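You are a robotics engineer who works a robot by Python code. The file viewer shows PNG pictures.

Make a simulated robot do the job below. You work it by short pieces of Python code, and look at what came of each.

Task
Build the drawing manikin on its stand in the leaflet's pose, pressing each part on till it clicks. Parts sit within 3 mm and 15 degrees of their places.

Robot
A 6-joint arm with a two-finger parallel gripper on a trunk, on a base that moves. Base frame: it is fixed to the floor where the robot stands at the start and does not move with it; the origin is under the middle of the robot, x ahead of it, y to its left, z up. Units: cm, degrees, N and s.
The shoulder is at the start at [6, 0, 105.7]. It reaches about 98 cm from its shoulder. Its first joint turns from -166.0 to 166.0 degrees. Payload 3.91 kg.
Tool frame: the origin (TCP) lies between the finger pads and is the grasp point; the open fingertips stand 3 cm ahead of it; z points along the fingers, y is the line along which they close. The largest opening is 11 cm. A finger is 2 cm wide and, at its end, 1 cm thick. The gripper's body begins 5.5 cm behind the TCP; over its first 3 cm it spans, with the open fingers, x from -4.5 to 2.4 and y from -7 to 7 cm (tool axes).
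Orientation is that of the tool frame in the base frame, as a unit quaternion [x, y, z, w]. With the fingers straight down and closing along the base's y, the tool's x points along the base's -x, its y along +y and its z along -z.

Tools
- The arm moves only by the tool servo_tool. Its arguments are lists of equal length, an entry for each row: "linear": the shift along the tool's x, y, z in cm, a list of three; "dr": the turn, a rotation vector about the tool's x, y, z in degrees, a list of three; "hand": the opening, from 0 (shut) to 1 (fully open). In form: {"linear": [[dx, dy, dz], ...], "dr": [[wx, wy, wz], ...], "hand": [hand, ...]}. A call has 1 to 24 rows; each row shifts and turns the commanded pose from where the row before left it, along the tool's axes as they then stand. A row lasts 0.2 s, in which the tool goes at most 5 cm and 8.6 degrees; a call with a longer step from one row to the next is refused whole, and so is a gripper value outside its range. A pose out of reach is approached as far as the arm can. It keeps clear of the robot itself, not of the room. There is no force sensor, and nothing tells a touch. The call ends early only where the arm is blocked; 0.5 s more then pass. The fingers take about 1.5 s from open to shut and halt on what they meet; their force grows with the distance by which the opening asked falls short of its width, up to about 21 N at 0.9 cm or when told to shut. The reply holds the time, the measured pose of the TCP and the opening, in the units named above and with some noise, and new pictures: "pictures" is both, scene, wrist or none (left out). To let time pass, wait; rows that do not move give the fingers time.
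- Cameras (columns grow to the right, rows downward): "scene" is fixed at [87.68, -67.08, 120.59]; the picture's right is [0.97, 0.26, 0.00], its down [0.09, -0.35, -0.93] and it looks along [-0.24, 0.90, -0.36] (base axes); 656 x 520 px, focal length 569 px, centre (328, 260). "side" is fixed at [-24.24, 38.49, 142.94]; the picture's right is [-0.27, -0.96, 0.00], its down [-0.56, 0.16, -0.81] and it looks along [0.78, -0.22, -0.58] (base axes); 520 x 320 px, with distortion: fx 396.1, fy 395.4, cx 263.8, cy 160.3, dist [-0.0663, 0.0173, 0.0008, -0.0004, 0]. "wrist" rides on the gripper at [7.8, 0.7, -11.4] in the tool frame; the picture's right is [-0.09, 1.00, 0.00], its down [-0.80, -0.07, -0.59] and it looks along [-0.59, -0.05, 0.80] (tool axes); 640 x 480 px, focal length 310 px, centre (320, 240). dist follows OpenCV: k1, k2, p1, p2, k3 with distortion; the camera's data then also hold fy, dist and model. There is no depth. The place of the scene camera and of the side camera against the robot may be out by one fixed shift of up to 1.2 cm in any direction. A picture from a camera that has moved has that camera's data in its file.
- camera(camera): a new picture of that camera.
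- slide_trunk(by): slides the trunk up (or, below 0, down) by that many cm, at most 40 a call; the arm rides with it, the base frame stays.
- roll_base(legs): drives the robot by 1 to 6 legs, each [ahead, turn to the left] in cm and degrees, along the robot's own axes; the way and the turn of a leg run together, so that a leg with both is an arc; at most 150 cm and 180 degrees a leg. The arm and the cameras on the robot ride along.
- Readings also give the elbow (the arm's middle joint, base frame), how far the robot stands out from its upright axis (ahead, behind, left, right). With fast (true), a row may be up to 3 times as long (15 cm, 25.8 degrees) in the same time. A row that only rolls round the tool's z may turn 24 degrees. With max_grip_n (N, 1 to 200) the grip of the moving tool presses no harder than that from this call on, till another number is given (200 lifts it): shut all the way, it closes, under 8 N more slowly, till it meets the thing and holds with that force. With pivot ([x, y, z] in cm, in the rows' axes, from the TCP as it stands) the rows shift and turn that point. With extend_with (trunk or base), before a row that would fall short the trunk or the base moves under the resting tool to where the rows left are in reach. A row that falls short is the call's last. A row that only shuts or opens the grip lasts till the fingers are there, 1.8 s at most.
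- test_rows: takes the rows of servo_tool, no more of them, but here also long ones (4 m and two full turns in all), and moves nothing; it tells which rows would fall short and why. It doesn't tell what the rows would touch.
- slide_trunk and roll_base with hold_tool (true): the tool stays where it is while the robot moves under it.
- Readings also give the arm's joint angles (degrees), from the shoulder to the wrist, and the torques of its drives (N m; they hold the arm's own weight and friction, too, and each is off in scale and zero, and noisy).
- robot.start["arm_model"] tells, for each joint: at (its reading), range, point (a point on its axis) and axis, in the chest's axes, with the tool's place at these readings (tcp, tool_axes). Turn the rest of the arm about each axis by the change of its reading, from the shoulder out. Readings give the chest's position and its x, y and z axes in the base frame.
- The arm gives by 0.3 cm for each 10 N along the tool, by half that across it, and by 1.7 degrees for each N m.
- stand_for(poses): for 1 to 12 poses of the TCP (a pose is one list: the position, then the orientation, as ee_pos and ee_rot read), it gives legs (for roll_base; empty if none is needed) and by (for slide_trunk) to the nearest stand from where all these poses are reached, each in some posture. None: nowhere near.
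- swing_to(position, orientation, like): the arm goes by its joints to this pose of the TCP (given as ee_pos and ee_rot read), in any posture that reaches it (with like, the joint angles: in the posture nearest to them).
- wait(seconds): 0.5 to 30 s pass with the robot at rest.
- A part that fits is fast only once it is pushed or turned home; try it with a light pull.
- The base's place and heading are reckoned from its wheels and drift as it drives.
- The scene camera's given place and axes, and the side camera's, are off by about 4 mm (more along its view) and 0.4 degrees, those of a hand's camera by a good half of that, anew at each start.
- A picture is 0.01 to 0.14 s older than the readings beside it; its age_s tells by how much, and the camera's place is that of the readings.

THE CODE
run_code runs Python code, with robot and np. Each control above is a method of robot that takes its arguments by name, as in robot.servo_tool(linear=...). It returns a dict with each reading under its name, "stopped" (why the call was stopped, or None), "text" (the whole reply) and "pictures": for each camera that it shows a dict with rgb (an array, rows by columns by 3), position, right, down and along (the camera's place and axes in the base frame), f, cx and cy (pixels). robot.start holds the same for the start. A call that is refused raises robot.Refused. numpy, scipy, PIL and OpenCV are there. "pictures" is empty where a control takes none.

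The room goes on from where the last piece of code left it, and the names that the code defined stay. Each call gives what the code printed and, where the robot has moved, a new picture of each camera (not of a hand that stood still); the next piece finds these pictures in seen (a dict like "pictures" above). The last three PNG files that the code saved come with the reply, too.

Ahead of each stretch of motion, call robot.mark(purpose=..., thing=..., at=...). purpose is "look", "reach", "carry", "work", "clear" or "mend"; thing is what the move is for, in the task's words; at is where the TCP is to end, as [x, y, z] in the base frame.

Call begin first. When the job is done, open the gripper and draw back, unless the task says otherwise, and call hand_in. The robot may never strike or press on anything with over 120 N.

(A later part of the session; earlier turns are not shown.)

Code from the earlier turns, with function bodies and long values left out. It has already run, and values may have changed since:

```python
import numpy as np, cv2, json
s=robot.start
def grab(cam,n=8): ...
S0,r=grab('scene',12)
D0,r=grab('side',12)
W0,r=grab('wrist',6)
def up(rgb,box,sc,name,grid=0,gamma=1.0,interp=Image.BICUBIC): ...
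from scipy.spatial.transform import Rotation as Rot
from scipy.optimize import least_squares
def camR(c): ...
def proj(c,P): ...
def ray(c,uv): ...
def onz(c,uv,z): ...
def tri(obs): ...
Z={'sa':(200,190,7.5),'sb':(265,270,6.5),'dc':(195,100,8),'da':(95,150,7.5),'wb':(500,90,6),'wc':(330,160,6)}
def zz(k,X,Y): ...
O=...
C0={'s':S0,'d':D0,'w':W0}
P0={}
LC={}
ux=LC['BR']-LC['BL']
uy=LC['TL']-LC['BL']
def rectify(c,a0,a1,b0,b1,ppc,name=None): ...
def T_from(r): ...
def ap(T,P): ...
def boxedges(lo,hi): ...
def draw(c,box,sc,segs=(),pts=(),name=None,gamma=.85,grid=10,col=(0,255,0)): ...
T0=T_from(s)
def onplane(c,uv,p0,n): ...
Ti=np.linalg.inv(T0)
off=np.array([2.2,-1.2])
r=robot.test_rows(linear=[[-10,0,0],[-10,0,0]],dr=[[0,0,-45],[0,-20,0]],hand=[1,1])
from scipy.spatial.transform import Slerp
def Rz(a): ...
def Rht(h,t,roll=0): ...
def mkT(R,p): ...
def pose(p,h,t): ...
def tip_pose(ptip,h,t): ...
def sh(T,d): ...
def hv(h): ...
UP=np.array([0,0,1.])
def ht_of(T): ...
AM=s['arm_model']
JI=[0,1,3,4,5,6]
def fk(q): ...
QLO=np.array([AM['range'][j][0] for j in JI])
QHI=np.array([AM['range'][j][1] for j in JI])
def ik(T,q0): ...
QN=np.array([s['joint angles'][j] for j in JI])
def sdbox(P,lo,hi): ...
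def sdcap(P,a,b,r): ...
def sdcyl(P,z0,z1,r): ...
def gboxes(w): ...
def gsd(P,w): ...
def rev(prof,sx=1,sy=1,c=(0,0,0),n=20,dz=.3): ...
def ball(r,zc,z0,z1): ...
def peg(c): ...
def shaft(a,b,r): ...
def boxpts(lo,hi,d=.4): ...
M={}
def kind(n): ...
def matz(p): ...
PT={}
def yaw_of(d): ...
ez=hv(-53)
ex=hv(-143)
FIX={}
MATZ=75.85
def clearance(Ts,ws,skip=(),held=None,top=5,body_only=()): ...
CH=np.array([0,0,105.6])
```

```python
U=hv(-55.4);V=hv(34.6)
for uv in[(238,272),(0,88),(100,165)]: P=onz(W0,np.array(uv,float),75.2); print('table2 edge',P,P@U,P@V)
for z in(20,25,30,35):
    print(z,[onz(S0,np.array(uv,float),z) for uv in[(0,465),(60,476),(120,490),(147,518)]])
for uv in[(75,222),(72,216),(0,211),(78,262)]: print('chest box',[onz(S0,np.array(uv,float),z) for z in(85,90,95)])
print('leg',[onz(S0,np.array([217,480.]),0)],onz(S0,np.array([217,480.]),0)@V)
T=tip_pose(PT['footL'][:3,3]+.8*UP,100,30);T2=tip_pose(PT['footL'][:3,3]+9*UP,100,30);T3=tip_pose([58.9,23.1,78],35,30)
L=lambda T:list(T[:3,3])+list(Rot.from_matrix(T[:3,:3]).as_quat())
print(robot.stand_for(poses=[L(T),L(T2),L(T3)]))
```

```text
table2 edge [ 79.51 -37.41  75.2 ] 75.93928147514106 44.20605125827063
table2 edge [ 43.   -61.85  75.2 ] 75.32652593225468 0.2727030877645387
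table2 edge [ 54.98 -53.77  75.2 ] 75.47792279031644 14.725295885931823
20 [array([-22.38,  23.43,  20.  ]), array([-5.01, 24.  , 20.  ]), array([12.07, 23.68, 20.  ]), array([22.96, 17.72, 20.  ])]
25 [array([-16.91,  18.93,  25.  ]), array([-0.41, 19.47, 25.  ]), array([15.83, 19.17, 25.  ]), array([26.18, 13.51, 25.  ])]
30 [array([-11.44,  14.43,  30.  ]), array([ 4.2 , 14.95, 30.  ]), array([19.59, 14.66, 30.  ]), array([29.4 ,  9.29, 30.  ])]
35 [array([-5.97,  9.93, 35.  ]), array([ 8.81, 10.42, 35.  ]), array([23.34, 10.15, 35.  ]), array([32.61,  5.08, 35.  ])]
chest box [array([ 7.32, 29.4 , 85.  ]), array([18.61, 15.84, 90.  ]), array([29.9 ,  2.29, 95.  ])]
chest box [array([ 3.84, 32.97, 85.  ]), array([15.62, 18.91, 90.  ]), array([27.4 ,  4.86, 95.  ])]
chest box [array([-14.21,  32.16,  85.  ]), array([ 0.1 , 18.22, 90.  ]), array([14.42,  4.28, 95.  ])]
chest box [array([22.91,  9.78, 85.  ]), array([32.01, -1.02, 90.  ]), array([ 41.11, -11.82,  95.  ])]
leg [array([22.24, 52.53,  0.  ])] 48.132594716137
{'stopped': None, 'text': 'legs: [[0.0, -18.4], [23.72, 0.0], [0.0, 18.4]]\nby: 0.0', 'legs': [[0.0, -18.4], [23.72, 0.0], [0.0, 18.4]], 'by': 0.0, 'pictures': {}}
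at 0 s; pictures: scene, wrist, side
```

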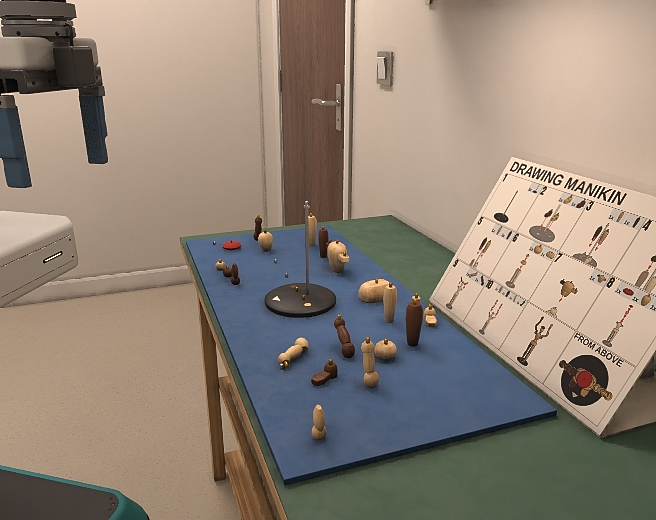

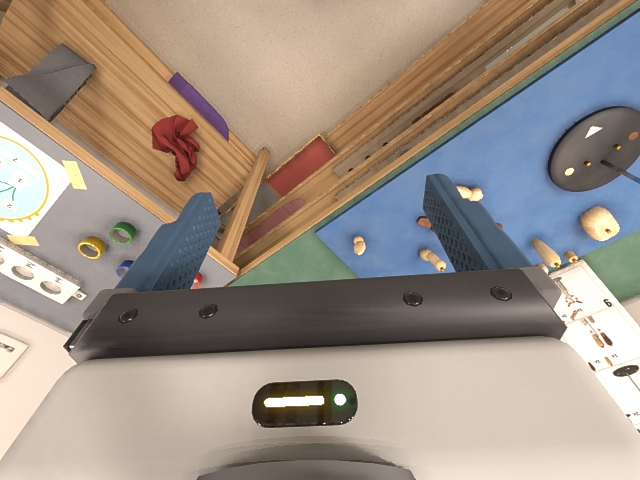

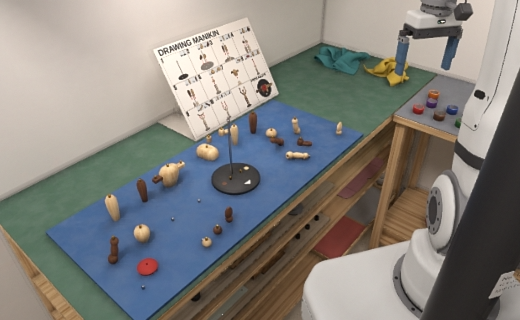

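```python
LOG=[]
def show(r):
    T=T_from(r); print('t',r['t'],'stopped',r['stopped'],'pos',T[:3,3],'h,t,roll',ht_of(T),'w',r['gripper_width'],'q',[r['joint angles'][j] for j in JI],'chest',r['chest position'])
robot.mark(purpose='reach',thing='dark foot',at=[55.3,-17.5,110.6])
r=robot.roll_base(legs=[[9,0]]); show(r); print(r['text'])
W1,_=grab('wrist',4); print(W1['position'],np.linalg.inv(T_from(r))@np.r_[W1['position'],1])
LOG.append(('W1',r,W1))
```

```text
t 1.4 stopped None pos [ 55.08 -17.57 110.57] h,t,roll [0.11 0.   0.  ] w 10.99 q [23.7, 8.0, 109.3, 0.0, 62.8, -23.7] chest [8.72, 0.04, 105.66]
t: 1.4
ee_pos: [55.08, -17.57, 110.57]
ee_rot: [-0.001, 1.0, 0.0, 0.0]
gripper_width: 10.99
joint angles: [23.7, 8.0, 0.0, 109.3, 0.0, 62.8, -23.7]
joint torques: [0.49, -12.9, 1.74, -7.53, 0.06, -0.18, -0.04]
elbow: [23.21, -3.86, 144.64]
trunk travel left (down, up): [-48.2, 12.8]
robot x, y, heading: [8.81, -0.03, 0.2]
stands out: [51.7, 26.0, 26.3, 26.3]
chest position: [8.72, 0.04, 105.66]
chest axes: [[1.0, 0.0006, -0.0007], [-0.0006, 1.0, 0.0], [0.0007, 0.0, 1.0]]
[ 47.28 -16.86 122.06] [  7.8    0.73 -11.49   1.  ]
at 1 s; pictures: scene, wrist, side
```

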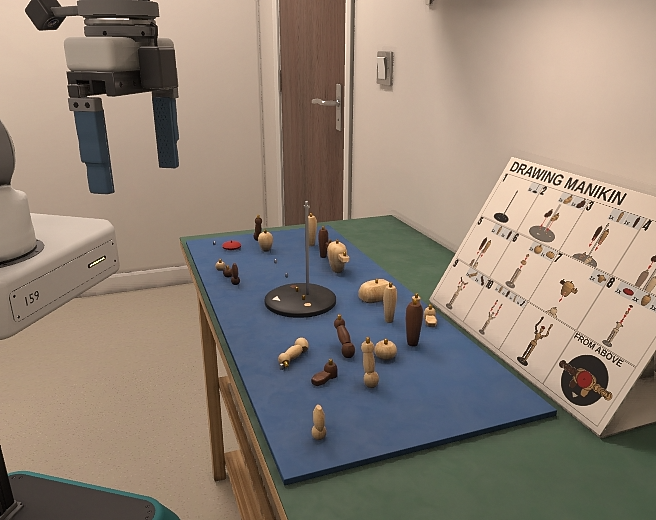

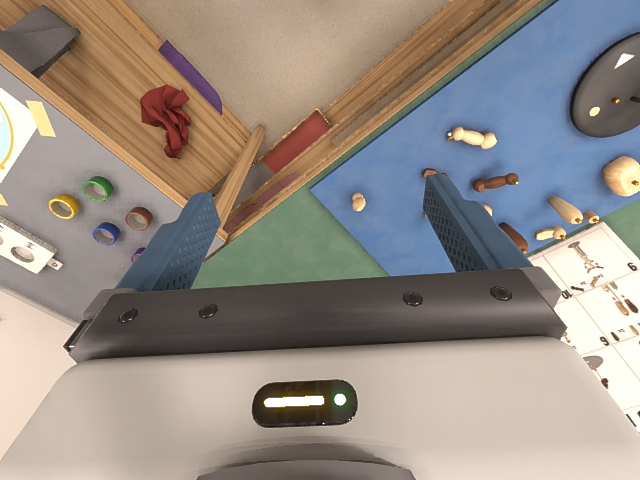

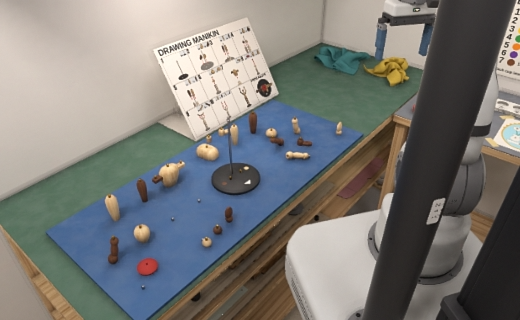

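```python
print(W1['along'],W1['right'])
robot.mark(purpose='reach',thing='dark foot',at=[55.2,-17.5,92.6])
def plan(T_start,w_start,way,vmax=4.2,wmax=7.5,acc=1.6):
    """way: list of dict(T=,w=,v=,r=). Corners are rounded with radius r; returns poses and widths, one per row"""
    P=[T_start[:3,3]]+[k['T'][:3,3] for k in way]; Rs=[T_start[:3,:3]]+[k['T'][:3,:3] for k in way]
    Ws=[w_start]
    for k in way: Ws.append(k.get('w',Ws[-1]))
    n=len(way); sl=Slerp(np.arange(n+1),Rot.from_matrix(np.array(Rs))); P=np.array(P)
    u=np.linspace(0,n,n*300+1)
    lin=lambda t:np.stack([np.interp(t,np.arange(n+1),P[:,i]) for i in range(3)],-1)
    pos=lin(u); Rm=sl(u).as_matrix(); L=np.linalg.norm(np.diff(P,axis=0),axis=1)
    for i in range(1,n):
        r=way[i-1].get('r',3.0)
        if r<=0: continue
        a=min(r/max(L[i-1],1e-6),.5); b=min(r/max(L[i],1e-6),.5)
        m=(u>i-a)&(u<i+b); t=np.where(u[m]<i,.5*(u[m]-(i-a))/a,.5+.5*(u[m]-i)/b)[:,None]
        A,B,C=lin(np.array(i-a)),P[i],lin(np.array(i+b)); pos[m]=(1-t)**2*A+2*t*(1-t)*B+t*t*C
        Ri=Rot.from_matrix(Rs[i]); ra=(Ri.inv()*sl(i-a)).as_rotvec(); rc=(Ri.inv()*sl(i+b)).as_rotvec()
        Rm[m]=(Ri*Rot.from_rotvec((1-t)**2*ra+t*t*rc)).as_matrix()
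    Rr=Rot.from_matrix(Rm); dp=np.linalg.norm(np.diff(pos,axis=0),axis=1); da=np.degrees((Rr[:-1].inv()*Rr[1:]).magnitude())
    ds=np.maximum(np.maximum(dp,da*vmax/wmax),1e-7)
    seg=np.minimum(((u[:-1]+u[1:])/2).astype(int),n-1); vl=np.array([way[i].get('v',vmax) for i in seg])
    v=np.r_[0.15,np.minimum(vl[:-1],vl[1:]),0.12]
    for i in range(1,len(v)): v[i]=min(v[i],np.sqrt(v[i-1]**2+2*acc*ds[i-1]))
    for i in range(len(v)-2,-1,-1): v[i]=min(v[i],np.sqrt(v[i+1]**2+2*acc*.8*ds[i]))
    tt=np.r_[0,np.cumsum(ds/((v[:-1]+v[1:])/2))]; N=int(np.ceil(tt[-1])); ts=np.linspace(0,tt[-1],N+1)[1:]
    ui=np.clip(np.interp(ts,tt,u),0,n); pi=np.stack([np.interp(ui,u,pos[:,i]) for i in range(3)],-1); Ri=Slerp(u,Rr)(ui).as_matrix()
    return [mkT(R,p) for R,p in zip(Ri,pi)],list(np.interp(ui,np.arange(n+1),Ws))
def rows(T,Ts,ws):
    li=[];dr=[]
    for B in Ts:
        D=np.linalg.inv(T)@B; li.append([float(x) for x in D[:3,3]]); dr.append([float(x) for x in Rot.from_matrix(D[:3,:3]).as_rotvec(degrees=True)]); T=B
    return dict(linear=li,dr=dr,hand=[float(np.clip(w/11,0,1)) for w in ws])
ST={}
def run(Ts,ws,**kw):
    global QN,CH
    for i in range(0,len(Ts),24):
        r=robot.servo_tool(**rows(ST['T'],Ts[i:i+24],ws[i:i+24]),**kw)
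        ST['T']=Ts[i:i+24][-1]; ST['w']=ws[i:i+24][-1]; ST['r']=r
        QN=np.array([r['joint angles'][j] for j in JI]); CH=np.array(r['chest position'])
        if r['stopped']: print('STOPPED',r['text']); break
    show(r); T=T_from(r)
    print(' err pos',T[:3,3]-ST['T'][:3,3],'rot',Rot.from_matrix(T[:3,:3]@ST['T'][:3,:3].T).as_rotvec(degrees=True),'tq',[r['joint torques'][j] for j in JI])
    return r
def check(Ts,ws,**kw):
    q=QN.copy();Q=[q];em=0
    for T in Ts: q,e=ik(T,q);Q.append(q);em=max(em,e)
    Q=np.array(Q)
    dense=[];dw=[];A=ST['T']
    for T,w in zip(Ts,ws):
        k=int(max(1,np.ceil(np.linalg.norm(T[:3,3]-A[:3,3])/1.5)))
        for t in np.arange(1,k+1)/k:
            dense.append(mkT(Slerp([0,1],Rot.from_matrix([A[:3,:3],T[:3,:3]]))(t).as_matrix(),A[:3,3]*(1-t)+T[:3,3]*t));dw.append(w)
        A=T
    print(len(Ts),'rows; ik err %.2f'%em,'qend',Q[-1].round(0),'max dq',np.abs(np.diff(Q,axis=0)).max(0).round(0),'J6 range',Q[:,4].min().round(0),Q[:,4].max().round(0))
    print(' clear(%d):'%len(dense),clearance(dense,dw,**kw))
CH=np.array([8.8,0,105.6-27]); q0=np.array([-20,40,100,0,40,0.])
for n,h,t,z in [('footD',64,30,.8),('footL',100,30,.8),('kneeL',35,30,.7),('kneeL',50,30,.7),('kneeD',20,30,.7),('handD',35,30,1),('handD',35,15,1),('beret',35,10,.7)]:
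    T=tip_pose(PT[n][:3,3]+z*UP,h,t); q,e=ik(T,q0); print(' ',n,h,q.round(0),round(e,2))
for h,t,z in((35,30,78),(-20,30,84),(125,20,100),(-55,20,108),(125,25,108),(35,30,118)):
    T=tip_pose([58.9,23.1,z],h,t); q,e=ik(T,q0); print(' ',h,t,z,q.round(0),round(e,2),fk(q)[1][2].round(0))
CH=np.array([8.8,0,105.6])
```

```text
[ 0.59 -0.05 -0.8 ] [ 0.09  1.   -0.  ]
  footD 64 [ 11.  22. 102.  37.  54. -97.] 0.0
  footL 100 [ -9.  51.  51.  30.  80. -97.] 0.0
  kneeL 35 [-64.  -5. 136. -35.  26.  58.] 0.0
  kneeL 50 [-59.  -6. 138. -14.  19.  21.] 0.0
  kneeD 20 [-62.  -4. 136. -40.  31.  73.] 0.0
  handD 35 [-48.  -8. 139. -19.  20.  29.] 0.0
  handD 35 [-46.  -2. 129.  -4.  38.  14.] 0.0
  beret 35 [-70.  16. 106.  -8.  50.  40.] 0.0
  35 30 78 [-25.   4. 124.  13.  23. -20.] 0.0 [ 21.   3. 118.]
  -20 30 84 [-39.   6. 111. -33.  51.  78.] 0.0 [ 21.   5. 118.]
  125 20 100 [ -19.   16.   70.   19.   99. -104.] 0.0 [ 29.   5. 116.]
  -55 20 108 [-37.  17.  57. -21. 106.  86.] 0.0 [ 27.   9. 116.]
  125 25 108 [-17.  21.  52.  26. 113. -99.] 0.0 [ 32.   5. 115.]
  35 30 118 [-25.   5.  59.   5.  87.  -9.] 0.0 [ 21.   3. 118.]
at 1 s; pictures: none, as the robot has not moved
```

```python
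np.set_printoptions(precision=3,suppress=True,linewidth=160)
ST['T']=mkT(Rht(0.06,0),[55.06,-17.57,110.6]); ST['w']=11
Ts,ws=plan(ST['T'],11,[dict(T=pose([62,-9,114],52,25),w=11)])
check(Ts,ws)
robot.mark(purpose='reach',thing='dark foot',at=[62,-9,114])
r=run(Ts,ws,pictures='none')
V_={}
def snap(name,n=4,ext=0):
    W,_=grab('wrist',n); e={'W':W,'r':ST['r'],'cmd':ST['T'].copy()}
    if ext: e['S'],_=grab('scene',ext); e['D'],_=grab('side',ext)
    V_[name]=e; T=T_from(ST['r'])
    print(name,'cam in tool',ap(np.linalg.inv(T),W['position']),'in cmd',ap(np.linalg.inv(ST['T']),W['position']))
    return W
W2=snap('v2',4,4)
up(W2['rgb'],(0,0,640,300),2,'a.png',grid=20)
robot.mark(purpose='reach',thing='dark foot',at=[62,-9,87])
r=robot.slide_trunk(by=-27); ST['r']=r; ST['T']=sh(ST['T'],[0,0,-27]); show(r); CH=np.array(r['chest position'])
W3=snap('v3',4,4)
up(W3['rgb'],(0,0,640,300),2,'b.png',grid=20)
```

```text
11 rows; ik err 0.00 qend [ 21.   8. 106.  28.  60. -86.] max dq [0. 0. 1. 4. 1. 8.] J6 range 58.0 63.0
 clear(11): mat 31.80 tip-@0
t 3.9 stopped None pos [ 62.    -9.06 114.04] h,t,roll [51.963 24.891 -0.057] w 10.99 q [20.7, 8.3, 106.4, 27.4, 60.4, -85.3] chest [8.75, 0.01, 105.68]
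 err pos [ 0.   -0.06  0.04] rot [-0.121  0.022 -0.037] tq [0.87, -12.61, -7.62, 0.39, -0.32, -0.04]
v2 cam in tool [  7.75    0.881 -11.523] in cmd [  7.754   0.859 -11.593]
t 7.7 stopped None pos [61.97 -8.85 87.07] h,t,roll [51.702 24.992 -0.051] w 10.99 q [20.8, 8.2, 106.3, 27.5, 60.5, -85.2] chest [8.86, -0.04, 78.62]
v3 cam in tool [  7.85    0.696 -11.493] in cmd [  7.726   0.88  -11.514]
at 8 s; pictures: scene, wrist, side, a.png, b.png
```

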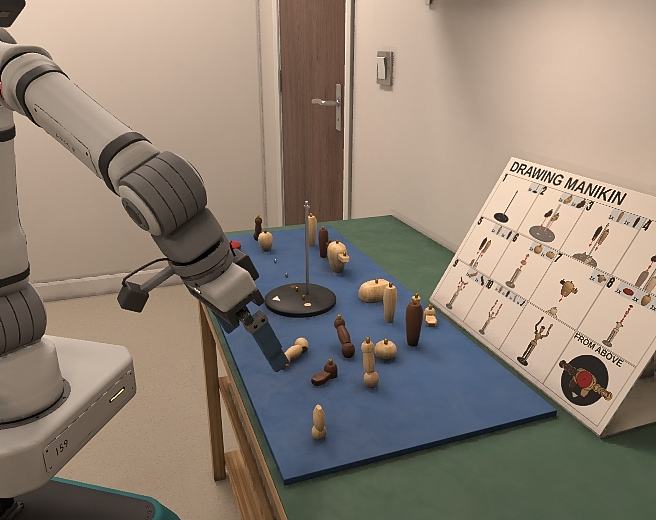

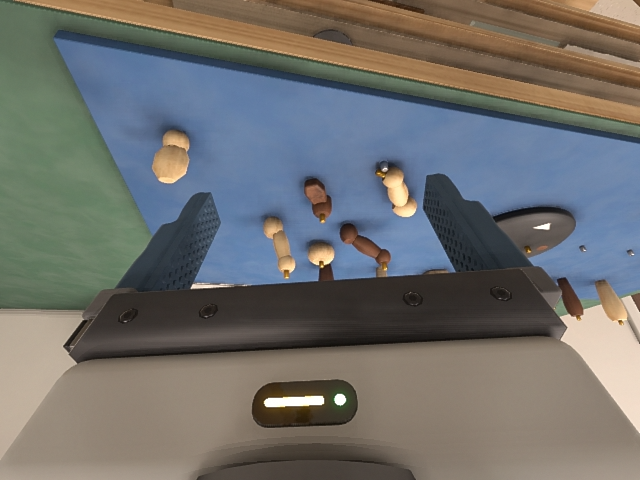

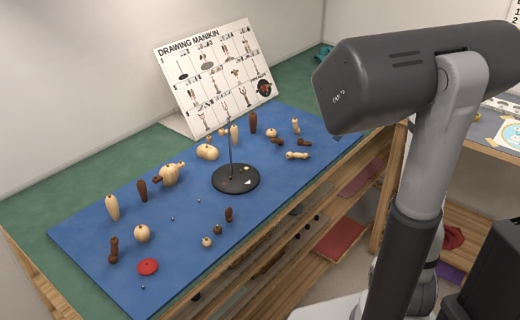

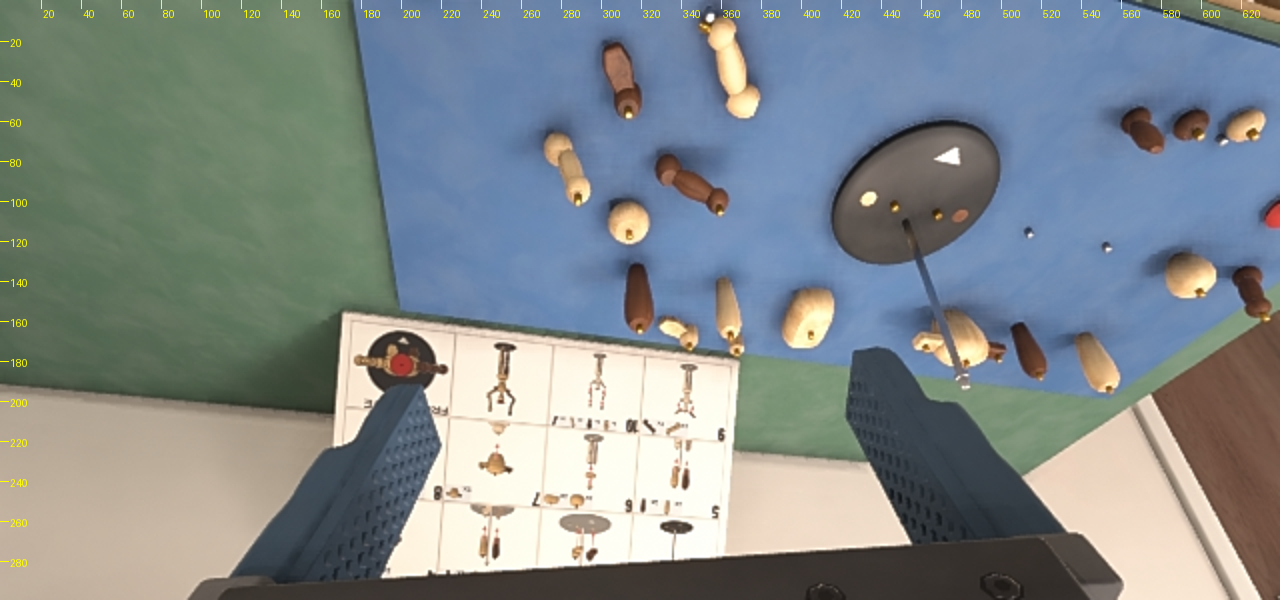

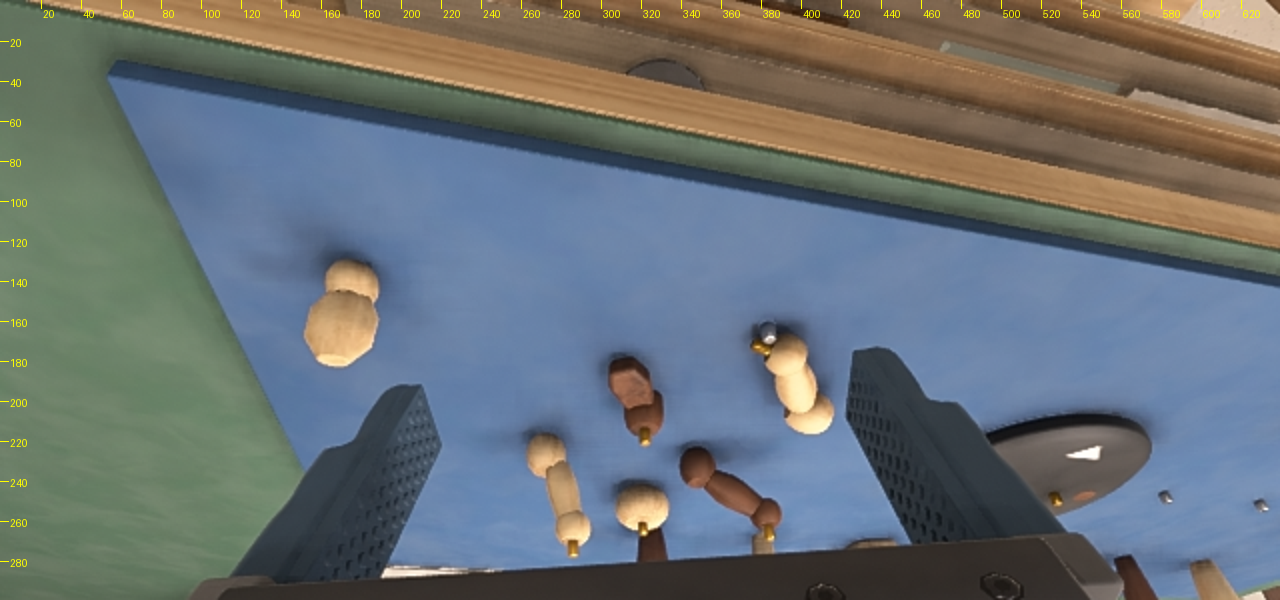

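```python
up(W3['rgb'],(250,145,430,290),7,'a.png',grid=10,gamma=.8)
up(W2['rgb'],(400,40,640,205),5.4,'b.png',grid=10,gamma=.9)
up(W2['rgb'],(260,0,430,190),6,'c.png',grid=10,gamma=.9)
```

```text
at 8 s; pictures: a.png, b.png, c.png
```

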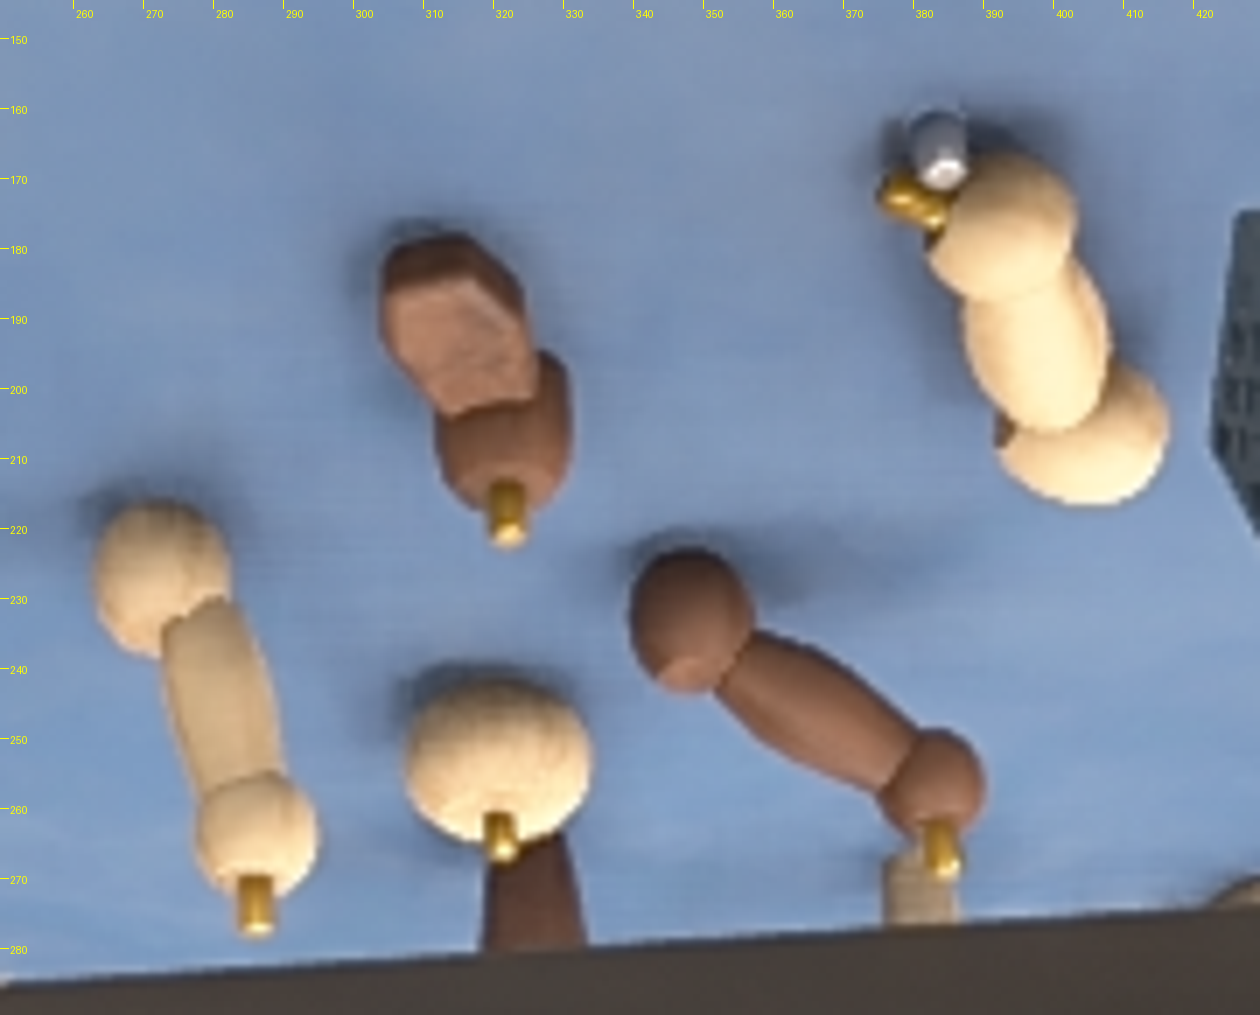

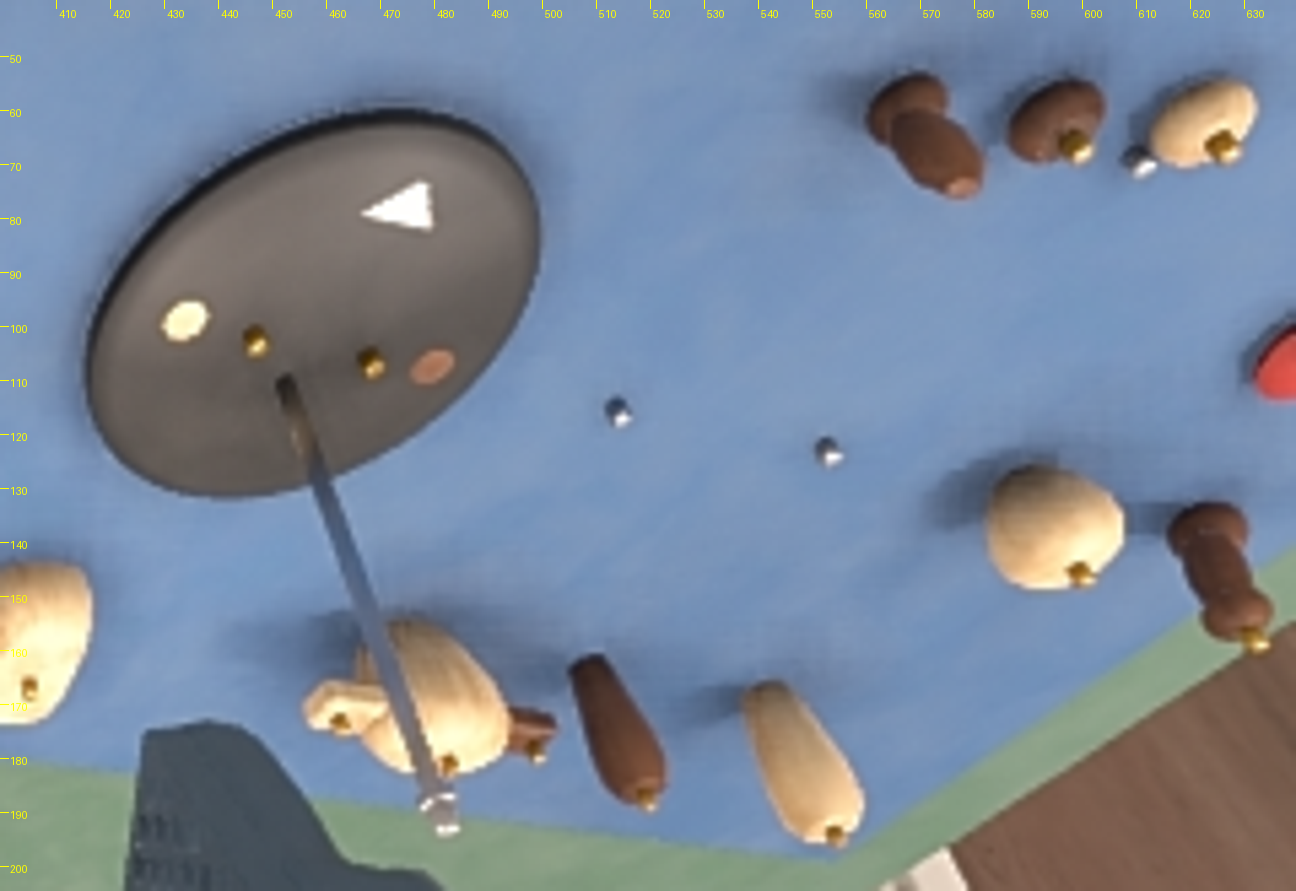

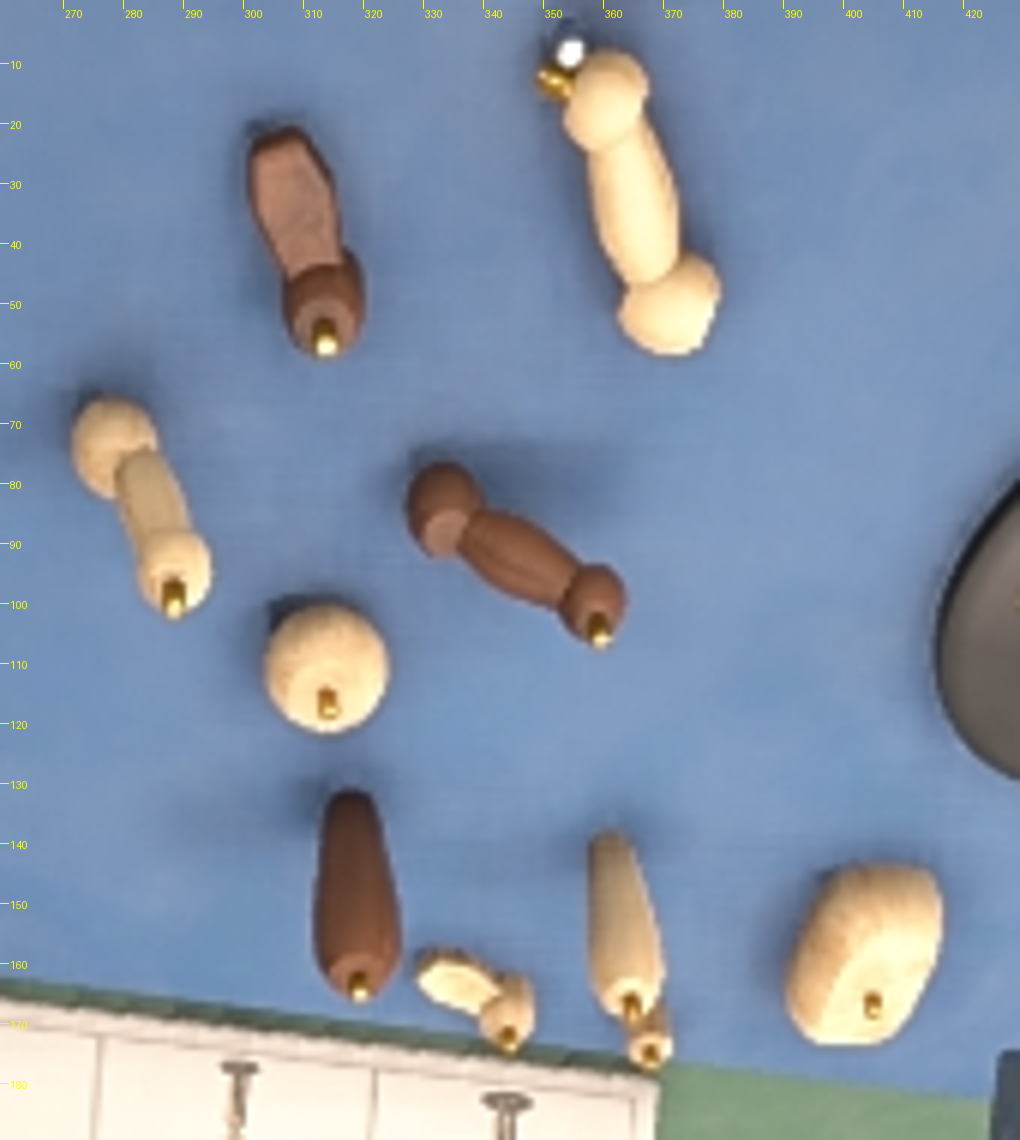

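```python
Z.update({'3a':(250,145,7),'2b':(400,40,5.4),'2c':(260,0,6)})
add={'3a':dict(footD=(507,513),farmL=(255,905),waist=(501,837),uarmD=(941,851),farmL_b=(161,578),uarmD_b=(691,620),uarmL_s=(1001,226),pin4=(939,150)),
'2b':dict(dotL=(186,320),dotD=(432,367),pegL=(256,340),pegD=(371,362),rodtop=(445,822),pin3=(618,412),pin2=(828,451),handD=(960,186),handD_b=(907,108),kneeD=(1075,146),kneeL=(1224,147),pin5=(1138,160),head=(1081,574),farmD=(1255,640),thighL=(834,835),shinD=(647,797),shD=(536,750),chest=(448,765),shL=(340,721)),
'2c':dict(footD=(324,336),farmL=(174,597),waist=(328,703),uarmD=(599,629),thighD=(359,985),footL=(508,1038),shinL=(631,1007),neck=(650,1052),pelvis=(872,1005),farmL_b=(114,446),uarmD_b=(444,508),uarmL_b=(670,303),uarmL_s=(606,99),pin4=(571,45))}
O2={k:list(v) for k,v in O.items()}
for k,d in add.items():
    for n,(X,Y) in d.items(): O2.setdefault(n,[]).append((k,X,Y))
O2['pin4'].append(('sb',108,627)); O2['pin5'].append(('da',808,672))
C0.update({'2':W2,'3':W3})
def corr(c,d):
    R=camR(c); R2=Rot.from_rotvec(np.radians(d[3:6])).as_matrix()@R; q=dict(c)
    q['position']=np.asarray(c['position'])+R.T@d[:3]; q['right'],q['down'],q['along']=R2; return q
names=list(O2)
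X0=np.array([tri([(C0[k[0]],zz(k,X,Y)) for k,X,Y in O2[n]])[0] for n in names])
def cams(x):
    return {'s':corr(S0,x[0:6]),'d':corr(D0,x[6:12]),'2':corr(W2,x[12:18]),'3':corr(W3,x[12:18]),'w':corr(W0,x[12:18]+x[18:24])}
def f(x,pr=False):
    C=cams(x); X=x[24:].reshape(-1,3); res=[]
    for n,P in zip(names,X):
        e=[proj(C[k[0]],P)-zz(k,a,b) for k,a,b in O2[n]]; res+=e
        if pr: print(n,P.round(2),' '.join('%s(%.1f,%.1f)'%(k[0][0],*ee) for k,ee in zip(O2[n],e)))
    return np.r_[np.concatenate(res)/.25,x[:12]/np.tile([.8,.8,.8,.4,.4,.4],2),x[12:18]/np.array([.15,.15,.15,.2,.2,.2]),x[18:24]/np.array([.2,.2,.2,.1,.1,.1])]
sol=least_squares(f,np.r_[np.zeros(24),X0.ravel()],loss='soft_l1')
f(sol.x,True); print(sol.x[:24].reshape(4,6))
P1=dict(zip(names,sol.x[24:].reshape(-1,3))); CAL={'S':sol.x[0:6].copy(),'D':sol.x[6:12].copy(),'W':sol.x[12:18].copy()}
```

```text
pegD [57.79 25.66 77.44] s(0.0,-0.2) d(0.1,0.2) w(-0.0,-0.0) 2(-0.1,0.0)
pegL [60.06 22.37 77.43] s(0.0,0.1) d(0.1,0.0) w(-0.0,0.0) 2(0.1,0.1)
rodtop [60.07 24.61 94.63] s(-0.3,-0.1) d(-0.2,0.1) 2(-0.2,-0.0)
rodfoot [60.11 24.77 77.03] s(0.0,-0.0) d(-0.1,-0.3) w(-0.1,-0.2)
dotL [61.38 20.46 77.05] s(0.2,-0.0) d(0.1,-0.1) w(0.1,-0.1) 2(-0.1,-0.2)
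dotD [56.45 27.58 77.05] s(0.2,0.0) d(0.0,-0.1) w(0.1,0.0) 2(0.1,-0.2)
pelvis [72.14 29.63 79.01] s(0.1,-0.2) d(-0.1,-0.2) w(-0.1,-0.1) 2(0.1,-0.2)
shinL [76.01 20.55 82.44] s(0.0,0.1) d(-0.0,-0.2) w(0.1,0.1) 2(0.0,-0.2)
neck [79.8  28.   77.58] s(-0.2,0.4) d(0.1,0.1) w(0.0,0.2) 2(0.1,0.6)
thighD [80.84 13.51 83.02] s(0.2,-0.1) d(0.1,-0.0) 2(0.1,-0.1)
footL [82.69 23.48 77.78] s(0.0,-0.0) d(0.1,0.1) 2(0.0,0.1)
waist [77.31  8.62 78.17] s(-0.1,-0.1) d(-0.2,-0.2) 3(-0.0,-0.2) 2(-0.0,0.0)
uarmD [69.6  10.39 80.47] s(-0.0,0.0) d(0.2,0.0) 3(0.2,-0.1) 2(-0.2,0.3)
uarmD_b [71.77  7.25 76.62] s(-0.1,0.1) d(-0.1,-0.0) 3(-0.0,0.1) 2(0.1,-0.0)
farmL [75.78  1.48 81.97] s(-0.0,0.1) d(0.0,-0.2) w(0.1,-0.1) 3(0.0,0.0) 2(-0.1,-0.0)
farmL_b [76.68  0.21 76.59] s(-0.0,-0.2) d(-0.2,0.2) w(-0.1,-0.3) 3(-0.2,-0.0) 2(0.0,0.1)
footD [70.52  1.34 77.78] s(-0.0,0.1) d(0.1,0.3) 3(-0.1,0.1) 2(0.1,0.0)
handL [ 72.56 -12.52  79.94] s(-0.2,0.2) d(0.0,-0.1) w(0.8,0.6)
handL_b [ 72.6  -12.47  76.31] s(0.1,-0.1) d(0.0,0.3) w(-0.2,-0.1)
uarmL_b [64.44  6.9  76.78] s(-0.0,0.1) d(-0.2,-0.1) w(-0.2,0.1) 2(0.3,-0.0)
uarmL_s [63.06  2.41 76.51] s(-0.2,0.0) d(-0.2,0.1) 3(-0.1,0.1) 2(0.1,-0.1)
chest [61.7  41.2  82.03] s(0.1,-0.1) d(-0.0,-0.0) 2(0.0,-0.1)
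shL [64.06 37.73 80.73] s(-0.0,0.4) d(0.1,-0.0) 2(0.1,0.5)
shD [59.22 44.66 80.78] s(-0.1,0.2) d(-0.1,-0.1) 2(0.0,0.1)
shinD [56.77 48.25 82.47] s(-0.0,0.0) d(0.1,0.3) 2(-0.0,0.3)
thighL [51.93 55.24 83.06] s(0.0,0.2) d(-0.0,-0.2) 2(0.1,-0.0)
head [42.81 48.99 80.21] s(-0.1,-0.0) d(-0.2,-0.2) 2(-0.1,-0.1)
farmD [39.11 54.3  82.1 ] s(-0.1,-0.4) d(-0.1,-0.0) 2(-0.1,-0.2)
farmD_b [38.31 55.56 76.49] s(0.2,-0.2) d(0.1,0.2)
beret [34.48 48.44 77.15] s(-0.2,0.1) d(-0.1,-0.1)
kneeL [37.76 35.25 77.6 ] s(-0.1,0.0) d(-0.0,-0.0) 2(-0.0,0.0)
kneeD [40.85 32.21 77.61] s(0.3,-0.0) d(0.1,0.0) 2(0.1,-0.0)
handD [43.95 28.78 79.89] s(-0.2,0.0) d(-0.3,-0.2) 2(-0.1,-0.1)
handD_b [43.88 28.91 76.33] s(0.0,0.0) d(0.1,0.1) 2(0.0,0.1)
pin1 [29.58 49.57 76.07] s(-0.0,0.0) d(-0.0,-0.0)
pin2 [47.69 41.95 76.06] s(0.1,-0.0) d(0.1,0.1) 2(0.0,0.0)
pin3 [52.58 34.93 76.05] s(0.1,-0.2) d(0.1,0.2) 2(-0.0,0.0)
pin4 [63.13  1.28 75.93] 3(0.1,-0.0) 2(-0.2,-0.1) s(0.4,-0.1)
pin5 [39.07 35.9  76.06] 2(-0.0,0.2) d(0.4,0.3)
[[ 0.19   0.372 -0.402 -0.388 -0.256  0.05 ]
 [-0.311 -0.056 -0.04   0.197  0.214 -0.306]
 [ 0.001 -0.079 -0.105 -0.136 -0.171 -0.056]
 [ 0.228 -0.024 -0.171  0.003 -0.056  0.073]]
at 8 s; pictures: none, as the robot has not moved
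```

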